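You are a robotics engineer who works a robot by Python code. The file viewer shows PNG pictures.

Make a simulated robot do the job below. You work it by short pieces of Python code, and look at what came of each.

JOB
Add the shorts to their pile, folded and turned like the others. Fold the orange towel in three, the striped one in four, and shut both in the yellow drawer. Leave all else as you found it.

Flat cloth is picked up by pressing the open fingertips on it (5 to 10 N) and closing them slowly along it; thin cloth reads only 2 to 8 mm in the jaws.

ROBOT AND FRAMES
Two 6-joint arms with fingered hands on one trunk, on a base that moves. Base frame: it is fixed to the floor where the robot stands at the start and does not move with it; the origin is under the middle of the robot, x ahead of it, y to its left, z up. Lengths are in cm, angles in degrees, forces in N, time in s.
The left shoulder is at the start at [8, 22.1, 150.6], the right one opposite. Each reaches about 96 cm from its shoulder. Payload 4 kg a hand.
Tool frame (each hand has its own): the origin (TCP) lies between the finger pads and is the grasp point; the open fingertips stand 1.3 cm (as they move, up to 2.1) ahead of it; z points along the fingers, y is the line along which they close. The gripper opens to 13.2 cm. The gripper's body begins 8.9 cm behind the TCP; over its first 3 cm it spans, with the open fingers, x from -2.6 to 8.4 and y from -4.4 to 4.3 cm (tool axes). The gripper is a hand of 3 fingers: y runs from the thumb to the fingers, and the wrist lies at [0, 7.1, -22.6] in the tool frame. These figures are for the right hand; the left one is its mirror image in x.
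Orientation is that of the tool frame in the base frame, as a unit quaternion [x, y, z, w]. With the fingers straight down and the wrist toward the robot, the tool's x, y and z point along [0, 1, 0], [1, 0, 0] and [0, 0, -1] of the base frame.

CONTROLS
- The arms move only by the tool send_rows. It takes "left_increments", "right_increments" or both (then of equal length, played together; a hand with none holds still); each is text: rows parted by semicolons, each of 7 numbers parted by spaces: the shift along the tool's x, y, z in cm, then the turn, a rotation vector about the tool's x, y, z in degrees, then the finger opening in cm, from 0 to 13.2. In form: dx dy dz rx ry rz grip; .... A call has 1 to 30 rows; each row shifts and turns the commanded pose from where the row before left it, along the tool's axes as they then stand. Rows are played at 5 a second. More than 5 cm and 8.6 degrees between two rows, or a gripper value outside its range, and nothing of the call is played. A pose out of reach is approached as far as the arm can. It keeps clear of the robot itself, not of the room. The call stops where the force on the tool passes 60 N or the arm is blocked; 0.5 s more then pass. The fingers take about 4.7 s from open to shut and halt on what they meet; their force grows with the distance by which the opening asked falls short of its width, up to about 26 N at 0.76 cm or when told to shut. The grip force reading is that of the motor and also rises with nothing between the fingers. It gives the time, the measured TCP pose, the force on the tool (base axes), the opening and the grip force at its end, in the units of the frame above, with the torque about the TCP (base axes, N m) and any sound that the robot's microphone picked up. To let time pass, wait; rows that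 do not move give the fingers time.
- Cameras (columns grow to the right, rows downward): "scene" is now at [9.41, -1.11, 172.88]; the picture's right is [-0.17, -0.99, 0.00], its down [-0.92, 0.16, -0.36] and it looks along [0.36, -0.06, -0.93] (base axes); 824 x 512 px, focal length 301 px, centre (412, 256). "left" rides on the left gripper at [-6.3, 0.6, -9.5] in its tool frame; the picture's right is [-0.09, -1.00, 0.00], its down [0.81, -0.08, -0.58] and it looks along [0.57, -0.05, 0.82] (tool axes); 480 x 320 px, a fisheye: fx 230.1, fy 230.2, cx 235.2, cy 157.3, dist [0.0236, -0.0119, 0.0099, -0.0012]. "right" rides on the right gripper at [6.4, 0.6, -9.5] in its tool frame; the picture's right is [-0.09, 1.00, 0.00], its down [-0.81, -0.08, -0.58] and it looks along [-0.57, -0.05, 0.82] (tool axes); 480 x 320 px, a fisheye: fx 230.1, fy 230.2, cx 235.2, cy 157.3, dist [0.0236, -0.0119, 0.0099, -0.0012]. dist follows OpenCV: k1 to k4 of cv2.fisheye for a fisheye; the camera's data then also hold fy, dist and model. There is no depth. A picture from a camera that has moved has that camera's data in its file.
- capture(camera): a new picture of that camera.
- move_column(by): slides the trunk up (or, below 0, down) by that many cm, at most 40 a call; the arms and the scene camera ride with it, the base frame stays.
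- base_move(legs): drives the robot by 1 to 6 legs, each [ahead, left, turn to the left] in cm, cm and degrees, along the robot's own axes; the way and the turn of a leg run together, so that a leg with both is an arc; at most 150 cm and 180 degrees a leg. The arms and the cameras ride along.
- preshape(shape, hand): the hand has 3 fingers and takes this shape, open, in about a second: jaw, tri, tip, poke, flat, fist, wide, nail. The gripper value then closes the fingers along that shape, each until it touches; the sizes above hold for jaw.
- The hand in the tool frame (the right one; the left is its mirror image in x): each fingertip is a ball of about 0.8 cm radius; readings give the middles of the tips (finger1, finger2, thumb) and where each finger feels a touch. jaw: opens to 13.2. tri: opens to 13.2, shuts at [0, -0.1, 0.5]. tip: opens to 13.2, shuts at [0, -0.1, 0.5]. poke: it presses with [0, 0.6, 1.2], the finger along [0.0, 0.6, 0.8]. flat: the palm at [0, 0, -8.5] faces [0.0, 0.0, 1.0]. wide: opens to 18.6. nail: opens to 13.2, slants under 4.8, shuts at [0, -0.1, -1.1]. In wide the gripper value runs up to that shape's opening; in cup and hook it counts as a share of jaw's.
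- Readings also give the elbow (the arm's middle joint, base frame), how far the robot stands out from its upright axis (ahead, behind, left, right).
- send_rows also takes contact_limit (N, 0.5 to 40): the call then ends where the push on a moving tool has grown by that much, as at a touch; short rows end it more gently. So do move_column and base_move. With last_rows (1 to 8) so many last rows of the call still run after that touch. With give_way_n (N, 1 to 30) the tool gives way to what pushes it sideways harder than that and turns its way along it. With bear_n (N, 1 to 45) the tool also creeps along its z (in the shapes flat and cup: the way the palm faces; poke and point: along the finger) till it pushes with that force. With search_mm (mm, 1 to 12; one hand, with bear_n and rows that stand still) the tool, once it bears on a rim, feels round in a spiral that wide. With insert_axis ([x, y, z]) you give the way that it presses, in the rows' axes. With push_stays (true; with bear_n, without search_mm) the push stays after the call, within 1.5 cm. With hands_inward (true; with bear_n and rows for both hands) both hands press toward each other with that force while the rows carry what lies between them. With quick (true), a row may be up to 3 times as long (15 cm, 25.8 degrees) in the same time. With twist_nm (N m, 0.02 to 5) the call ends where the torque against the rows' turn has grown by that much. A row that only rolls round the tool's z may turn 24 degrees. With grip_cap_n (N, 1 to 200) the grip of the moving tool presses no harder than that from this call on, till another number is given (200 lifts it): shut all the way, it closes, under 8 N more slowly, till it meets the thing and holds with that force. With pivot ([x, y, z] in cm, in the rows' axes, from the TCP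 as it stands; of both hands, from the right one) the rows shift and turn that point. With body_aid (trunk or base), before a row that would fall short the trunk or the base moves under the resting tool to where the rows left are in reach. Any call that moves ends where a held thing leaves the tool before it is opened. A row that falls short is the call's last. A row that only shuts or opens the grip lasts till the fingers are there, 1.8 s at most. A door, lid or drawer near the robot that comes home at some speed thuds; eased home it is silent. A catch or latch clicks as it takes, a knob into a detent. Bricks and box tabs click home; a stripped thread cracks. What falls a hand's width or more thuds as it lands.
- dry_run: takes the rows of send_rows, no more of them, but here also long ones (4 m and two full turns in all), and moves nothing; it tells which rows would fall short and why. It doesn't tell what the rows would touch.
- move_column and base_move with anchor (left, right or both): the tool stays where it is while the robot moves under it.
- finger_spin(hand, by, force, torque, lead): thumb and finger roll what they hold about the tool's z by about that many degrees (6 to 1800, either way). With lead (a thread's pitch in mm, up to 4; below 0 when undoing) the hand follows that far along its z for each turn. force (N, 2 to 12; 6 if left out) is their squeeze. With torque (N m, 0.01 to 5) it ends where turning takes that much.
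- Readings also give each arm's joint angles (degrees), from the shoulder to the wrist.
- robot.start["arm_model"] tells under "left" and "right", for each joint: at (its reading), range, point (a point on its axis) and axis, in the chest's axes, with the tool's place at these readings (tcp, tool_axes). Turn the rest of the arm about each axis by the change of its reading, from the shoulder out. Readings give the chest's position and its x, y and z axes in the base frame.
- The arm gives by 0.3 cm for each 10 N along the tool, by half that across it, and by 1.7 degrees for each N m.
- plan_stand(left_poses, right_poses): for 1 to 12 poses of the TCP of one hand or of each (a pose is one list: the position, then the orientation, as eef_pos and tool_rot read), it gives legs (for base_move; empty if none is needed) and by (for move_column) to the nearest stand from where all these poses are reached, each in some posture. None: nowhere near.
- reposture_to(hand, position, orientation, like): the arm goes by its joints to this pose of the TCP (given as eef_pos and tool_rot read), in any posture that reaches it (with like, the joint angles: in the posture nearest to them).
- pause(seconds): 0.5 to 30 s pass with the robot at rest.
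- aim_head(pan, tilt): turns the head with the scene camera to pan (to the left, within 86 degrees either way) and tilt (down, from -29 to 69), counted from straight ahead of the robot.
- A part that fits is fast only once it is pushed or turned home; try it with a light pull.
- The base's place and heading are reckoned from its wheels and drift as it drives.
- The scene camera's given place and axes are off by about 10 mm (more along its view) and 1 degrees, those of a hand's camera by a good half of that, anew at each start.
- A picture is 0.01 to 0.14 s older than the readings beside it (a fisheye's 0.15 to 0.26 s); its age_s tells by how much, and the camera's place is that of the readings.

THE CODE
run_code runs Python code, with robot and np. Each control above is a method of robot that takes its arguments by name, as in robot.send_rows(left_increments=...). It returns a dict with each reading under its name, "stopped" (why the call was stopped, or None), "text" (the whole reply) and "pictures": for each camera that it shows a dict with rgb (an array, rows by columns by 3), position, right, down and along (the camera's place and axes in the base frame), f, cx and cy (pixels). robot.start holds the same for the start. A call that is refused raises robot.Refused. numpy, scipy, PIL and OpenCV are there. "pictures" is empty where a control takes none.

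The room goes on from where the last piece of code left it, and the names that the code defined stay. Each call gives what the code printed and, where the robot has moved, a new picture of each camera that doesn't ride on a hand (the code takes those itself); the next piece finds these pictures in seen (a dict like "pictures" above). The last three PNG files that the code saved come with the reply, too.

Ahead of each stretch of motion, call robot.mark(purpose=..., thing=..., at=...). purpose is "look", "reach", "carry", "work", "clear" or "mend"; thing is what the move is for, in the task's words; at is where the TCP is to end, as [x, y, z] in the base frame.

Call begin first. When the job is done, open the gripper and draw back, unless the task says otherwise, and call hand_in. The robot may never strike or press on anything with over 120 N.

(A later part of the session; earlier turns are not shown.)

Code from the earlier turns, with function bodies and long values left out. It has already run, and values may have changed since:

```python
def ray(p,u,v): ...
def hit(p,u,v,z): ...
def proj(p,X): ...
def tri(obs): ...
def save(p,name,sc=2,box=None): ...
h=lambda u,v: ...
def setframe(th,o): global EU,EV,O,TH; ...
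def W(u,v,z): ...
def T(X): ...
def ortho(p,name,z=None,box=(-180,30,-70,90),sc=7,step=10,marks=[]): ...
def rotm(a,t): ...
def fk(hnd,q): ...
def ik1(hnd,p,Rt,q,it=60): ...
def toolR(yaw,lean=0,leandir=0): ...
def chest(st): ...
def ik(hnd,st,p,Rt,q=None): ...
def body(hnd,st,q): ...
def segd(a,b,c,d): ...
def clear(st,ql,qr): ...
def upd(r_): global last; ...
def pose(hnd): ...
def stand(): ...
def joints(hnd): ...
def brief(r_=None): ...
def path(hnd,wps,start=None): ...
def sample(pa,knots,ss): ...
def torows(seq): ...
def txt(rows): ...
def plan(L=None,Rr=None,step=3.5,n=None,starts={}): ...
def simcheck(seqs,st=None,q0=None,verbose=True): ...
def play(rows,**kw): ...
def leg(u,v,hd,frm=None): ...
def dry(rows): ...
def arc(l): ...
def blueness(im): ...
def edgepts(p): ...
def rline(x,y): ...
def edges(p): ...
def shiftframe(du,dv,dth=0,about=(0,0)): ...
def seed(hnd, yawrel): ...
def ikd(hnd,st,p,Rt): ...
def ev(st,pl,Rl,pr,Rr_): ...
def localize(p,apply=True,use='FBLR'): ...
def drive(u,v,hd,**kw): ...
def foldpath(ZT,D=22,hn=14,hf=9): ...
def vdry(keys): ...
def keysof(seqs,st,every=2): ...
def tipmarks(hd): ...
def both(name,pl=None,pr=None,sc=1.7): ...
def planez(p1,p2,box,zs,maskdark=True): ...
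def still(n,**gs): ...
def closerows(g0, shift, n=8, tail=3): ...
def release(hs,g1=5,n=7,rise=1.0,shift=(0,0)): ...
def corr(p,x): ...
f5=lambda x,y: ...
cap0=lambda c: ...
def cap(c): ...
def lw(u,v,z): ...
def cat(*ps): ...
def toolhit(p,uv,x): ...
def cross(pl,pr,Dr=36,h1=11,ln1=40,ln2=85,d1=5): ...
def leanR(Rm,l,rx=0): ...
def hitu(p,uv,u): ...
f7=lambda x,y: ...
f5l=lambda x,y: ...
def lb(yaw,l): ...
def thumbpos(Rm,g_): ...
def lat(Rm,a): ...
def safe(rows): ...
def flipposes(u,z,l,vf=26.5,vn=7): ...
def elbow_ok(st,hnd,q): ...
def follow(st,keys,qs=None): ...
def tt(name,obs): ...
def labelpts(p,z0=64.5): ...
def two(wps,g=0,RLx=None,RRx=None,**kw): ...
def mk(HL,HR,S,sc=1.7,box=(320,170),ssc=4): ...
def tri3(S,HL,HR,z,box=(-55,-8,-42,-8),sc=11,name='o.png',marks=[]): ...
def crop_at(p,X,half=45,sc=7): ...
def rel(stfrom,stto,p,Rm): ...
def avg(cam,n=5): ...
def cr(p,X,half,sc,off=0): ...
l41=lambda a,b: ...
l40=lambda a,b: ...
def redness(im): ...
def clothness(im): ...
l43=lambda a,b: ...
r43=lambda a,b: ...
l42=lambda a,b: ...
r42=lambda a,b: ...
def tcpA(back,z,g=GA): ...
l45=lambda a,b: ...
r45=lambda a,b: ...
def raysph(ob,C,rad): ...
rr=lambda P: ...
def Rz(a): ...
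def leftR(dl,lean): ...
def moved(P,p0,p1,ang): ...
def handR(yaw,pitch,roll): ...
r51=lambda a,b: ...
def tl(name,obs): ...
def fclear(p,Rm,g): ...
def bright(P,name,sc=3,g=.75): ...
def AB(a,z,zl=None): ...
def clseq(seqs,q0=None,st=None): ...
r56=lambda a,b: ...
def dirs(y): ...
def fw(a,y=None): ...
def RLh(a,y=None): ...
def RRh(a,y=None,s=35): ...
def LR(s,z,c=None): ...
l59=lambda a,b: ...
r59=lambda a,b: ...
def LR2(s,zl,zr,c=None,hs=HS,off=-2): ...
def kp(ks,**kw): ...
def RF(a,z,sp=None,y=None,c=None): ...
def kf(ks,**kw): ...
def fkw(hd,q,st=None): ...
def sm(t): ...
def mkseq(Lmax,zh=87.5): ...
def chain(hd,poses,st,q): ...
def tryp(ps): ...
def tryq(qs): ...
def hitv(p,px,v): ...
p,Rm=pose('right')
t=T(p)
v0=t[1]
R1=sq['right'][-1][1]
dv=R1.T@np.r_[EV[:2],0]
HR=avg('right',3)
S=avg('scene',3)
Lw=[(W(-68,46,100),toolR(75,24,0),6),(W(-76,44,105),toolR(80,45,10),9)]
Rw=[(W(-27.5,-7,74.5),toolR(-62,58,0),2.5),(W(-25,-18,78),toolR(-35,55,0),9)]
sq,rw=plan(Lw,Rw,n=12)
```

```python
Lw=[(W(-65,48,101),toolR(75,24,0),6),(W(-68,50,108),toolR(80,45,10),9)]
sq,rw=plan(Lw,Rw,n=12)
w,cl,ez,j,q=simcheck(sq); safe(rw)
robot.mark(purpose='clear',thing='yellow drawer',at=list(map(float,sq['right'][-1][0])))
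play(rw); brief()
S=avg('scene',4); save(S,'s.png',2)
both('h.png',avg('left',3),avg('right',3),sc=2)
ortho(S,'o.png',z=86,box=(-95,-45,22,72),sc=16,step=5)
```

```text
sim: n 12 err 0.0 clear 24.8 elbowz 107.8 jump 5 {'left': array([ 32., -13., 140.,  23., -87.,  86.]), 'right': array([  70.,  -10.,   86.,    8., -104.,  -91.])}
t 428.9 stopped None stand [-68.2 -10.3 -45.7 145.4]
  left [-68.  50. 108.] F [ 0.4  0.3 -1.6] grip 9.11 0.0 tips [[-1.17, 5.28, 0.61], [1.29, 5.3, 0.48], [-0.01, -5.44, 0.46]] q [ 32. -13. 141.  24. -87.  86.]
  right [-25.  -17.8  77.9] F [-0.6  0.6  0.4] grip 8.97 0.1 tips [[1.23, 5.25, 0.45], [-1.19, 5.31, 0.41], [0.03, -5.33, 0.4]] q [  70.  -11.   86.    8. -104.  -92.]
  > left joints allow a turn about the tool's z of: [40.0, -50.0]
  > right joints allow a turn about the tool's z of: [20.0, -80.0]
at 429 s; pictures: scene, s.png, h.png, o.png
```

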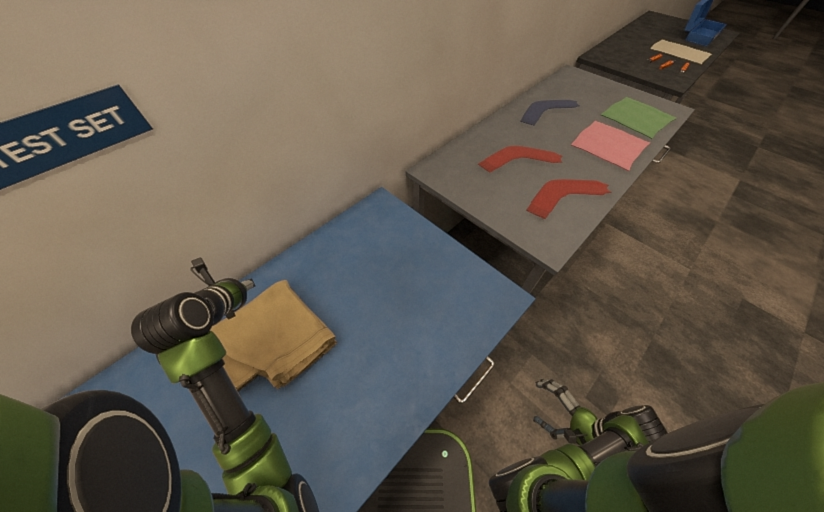

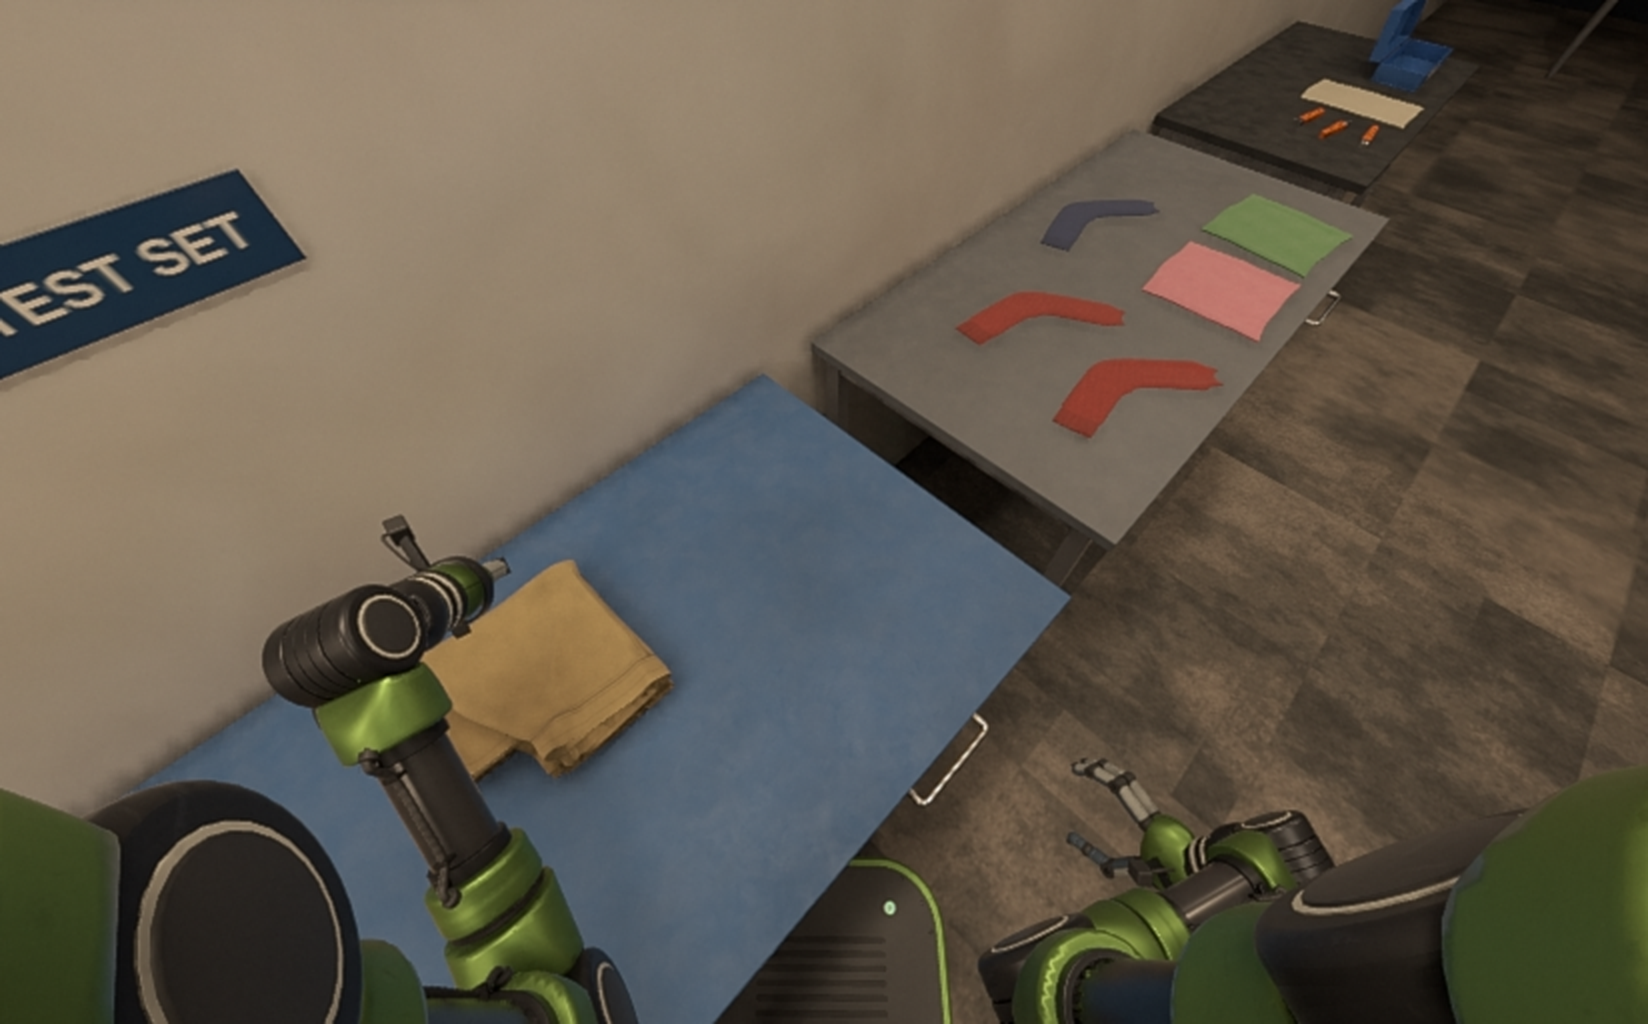

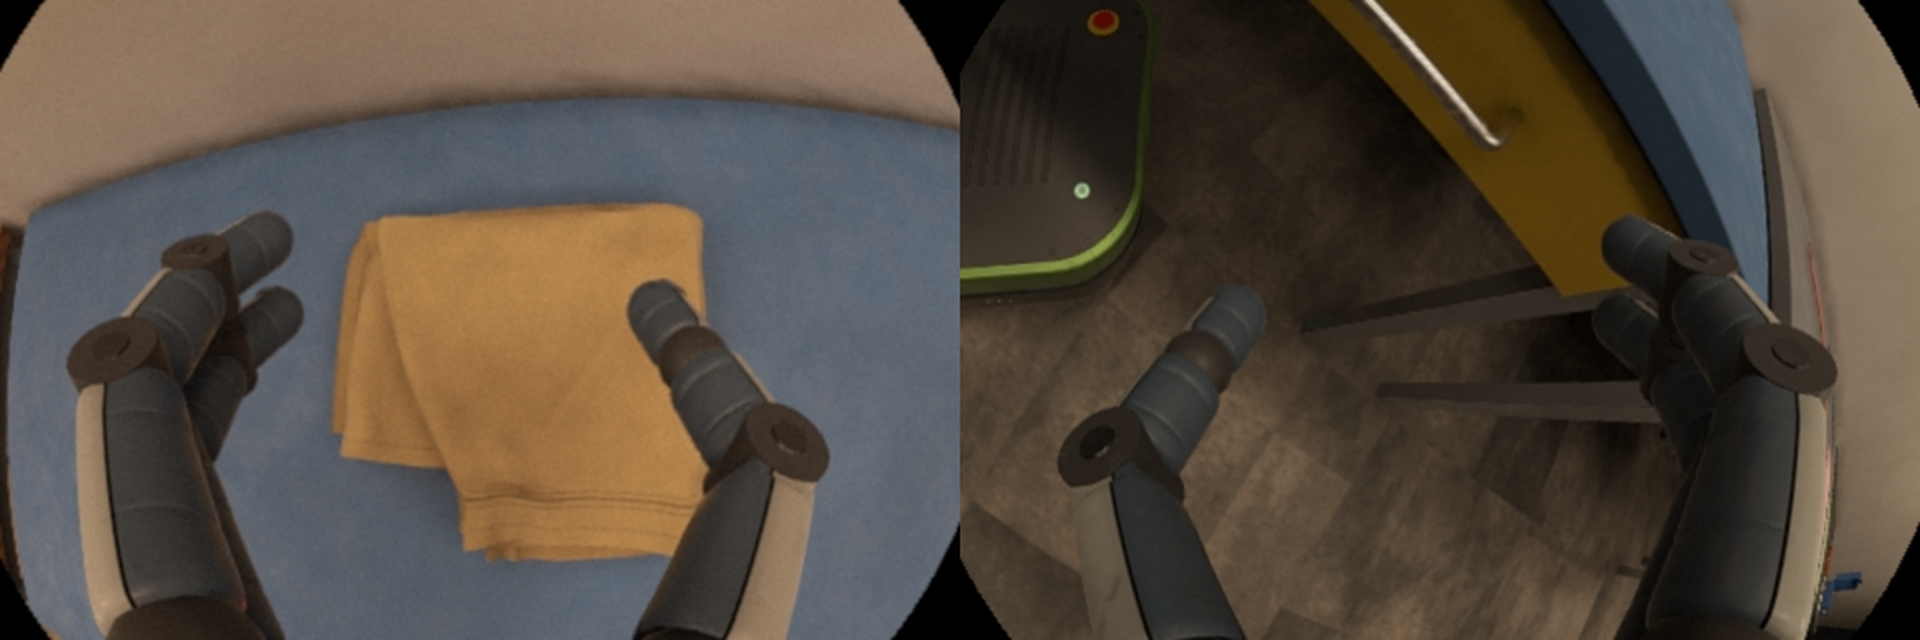

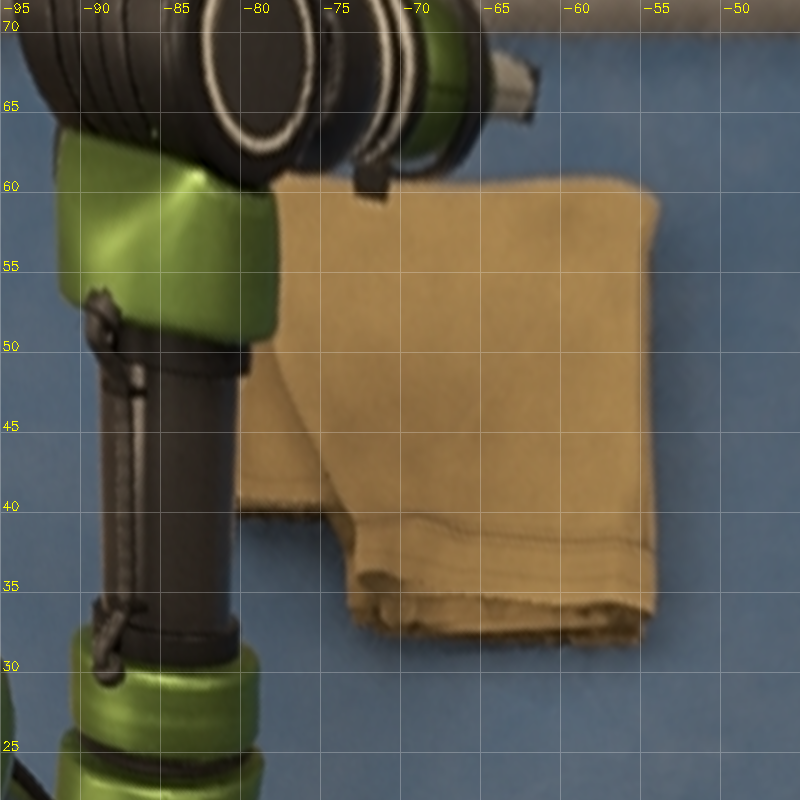

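Request:
hand_in()

```text
Handed in.
```

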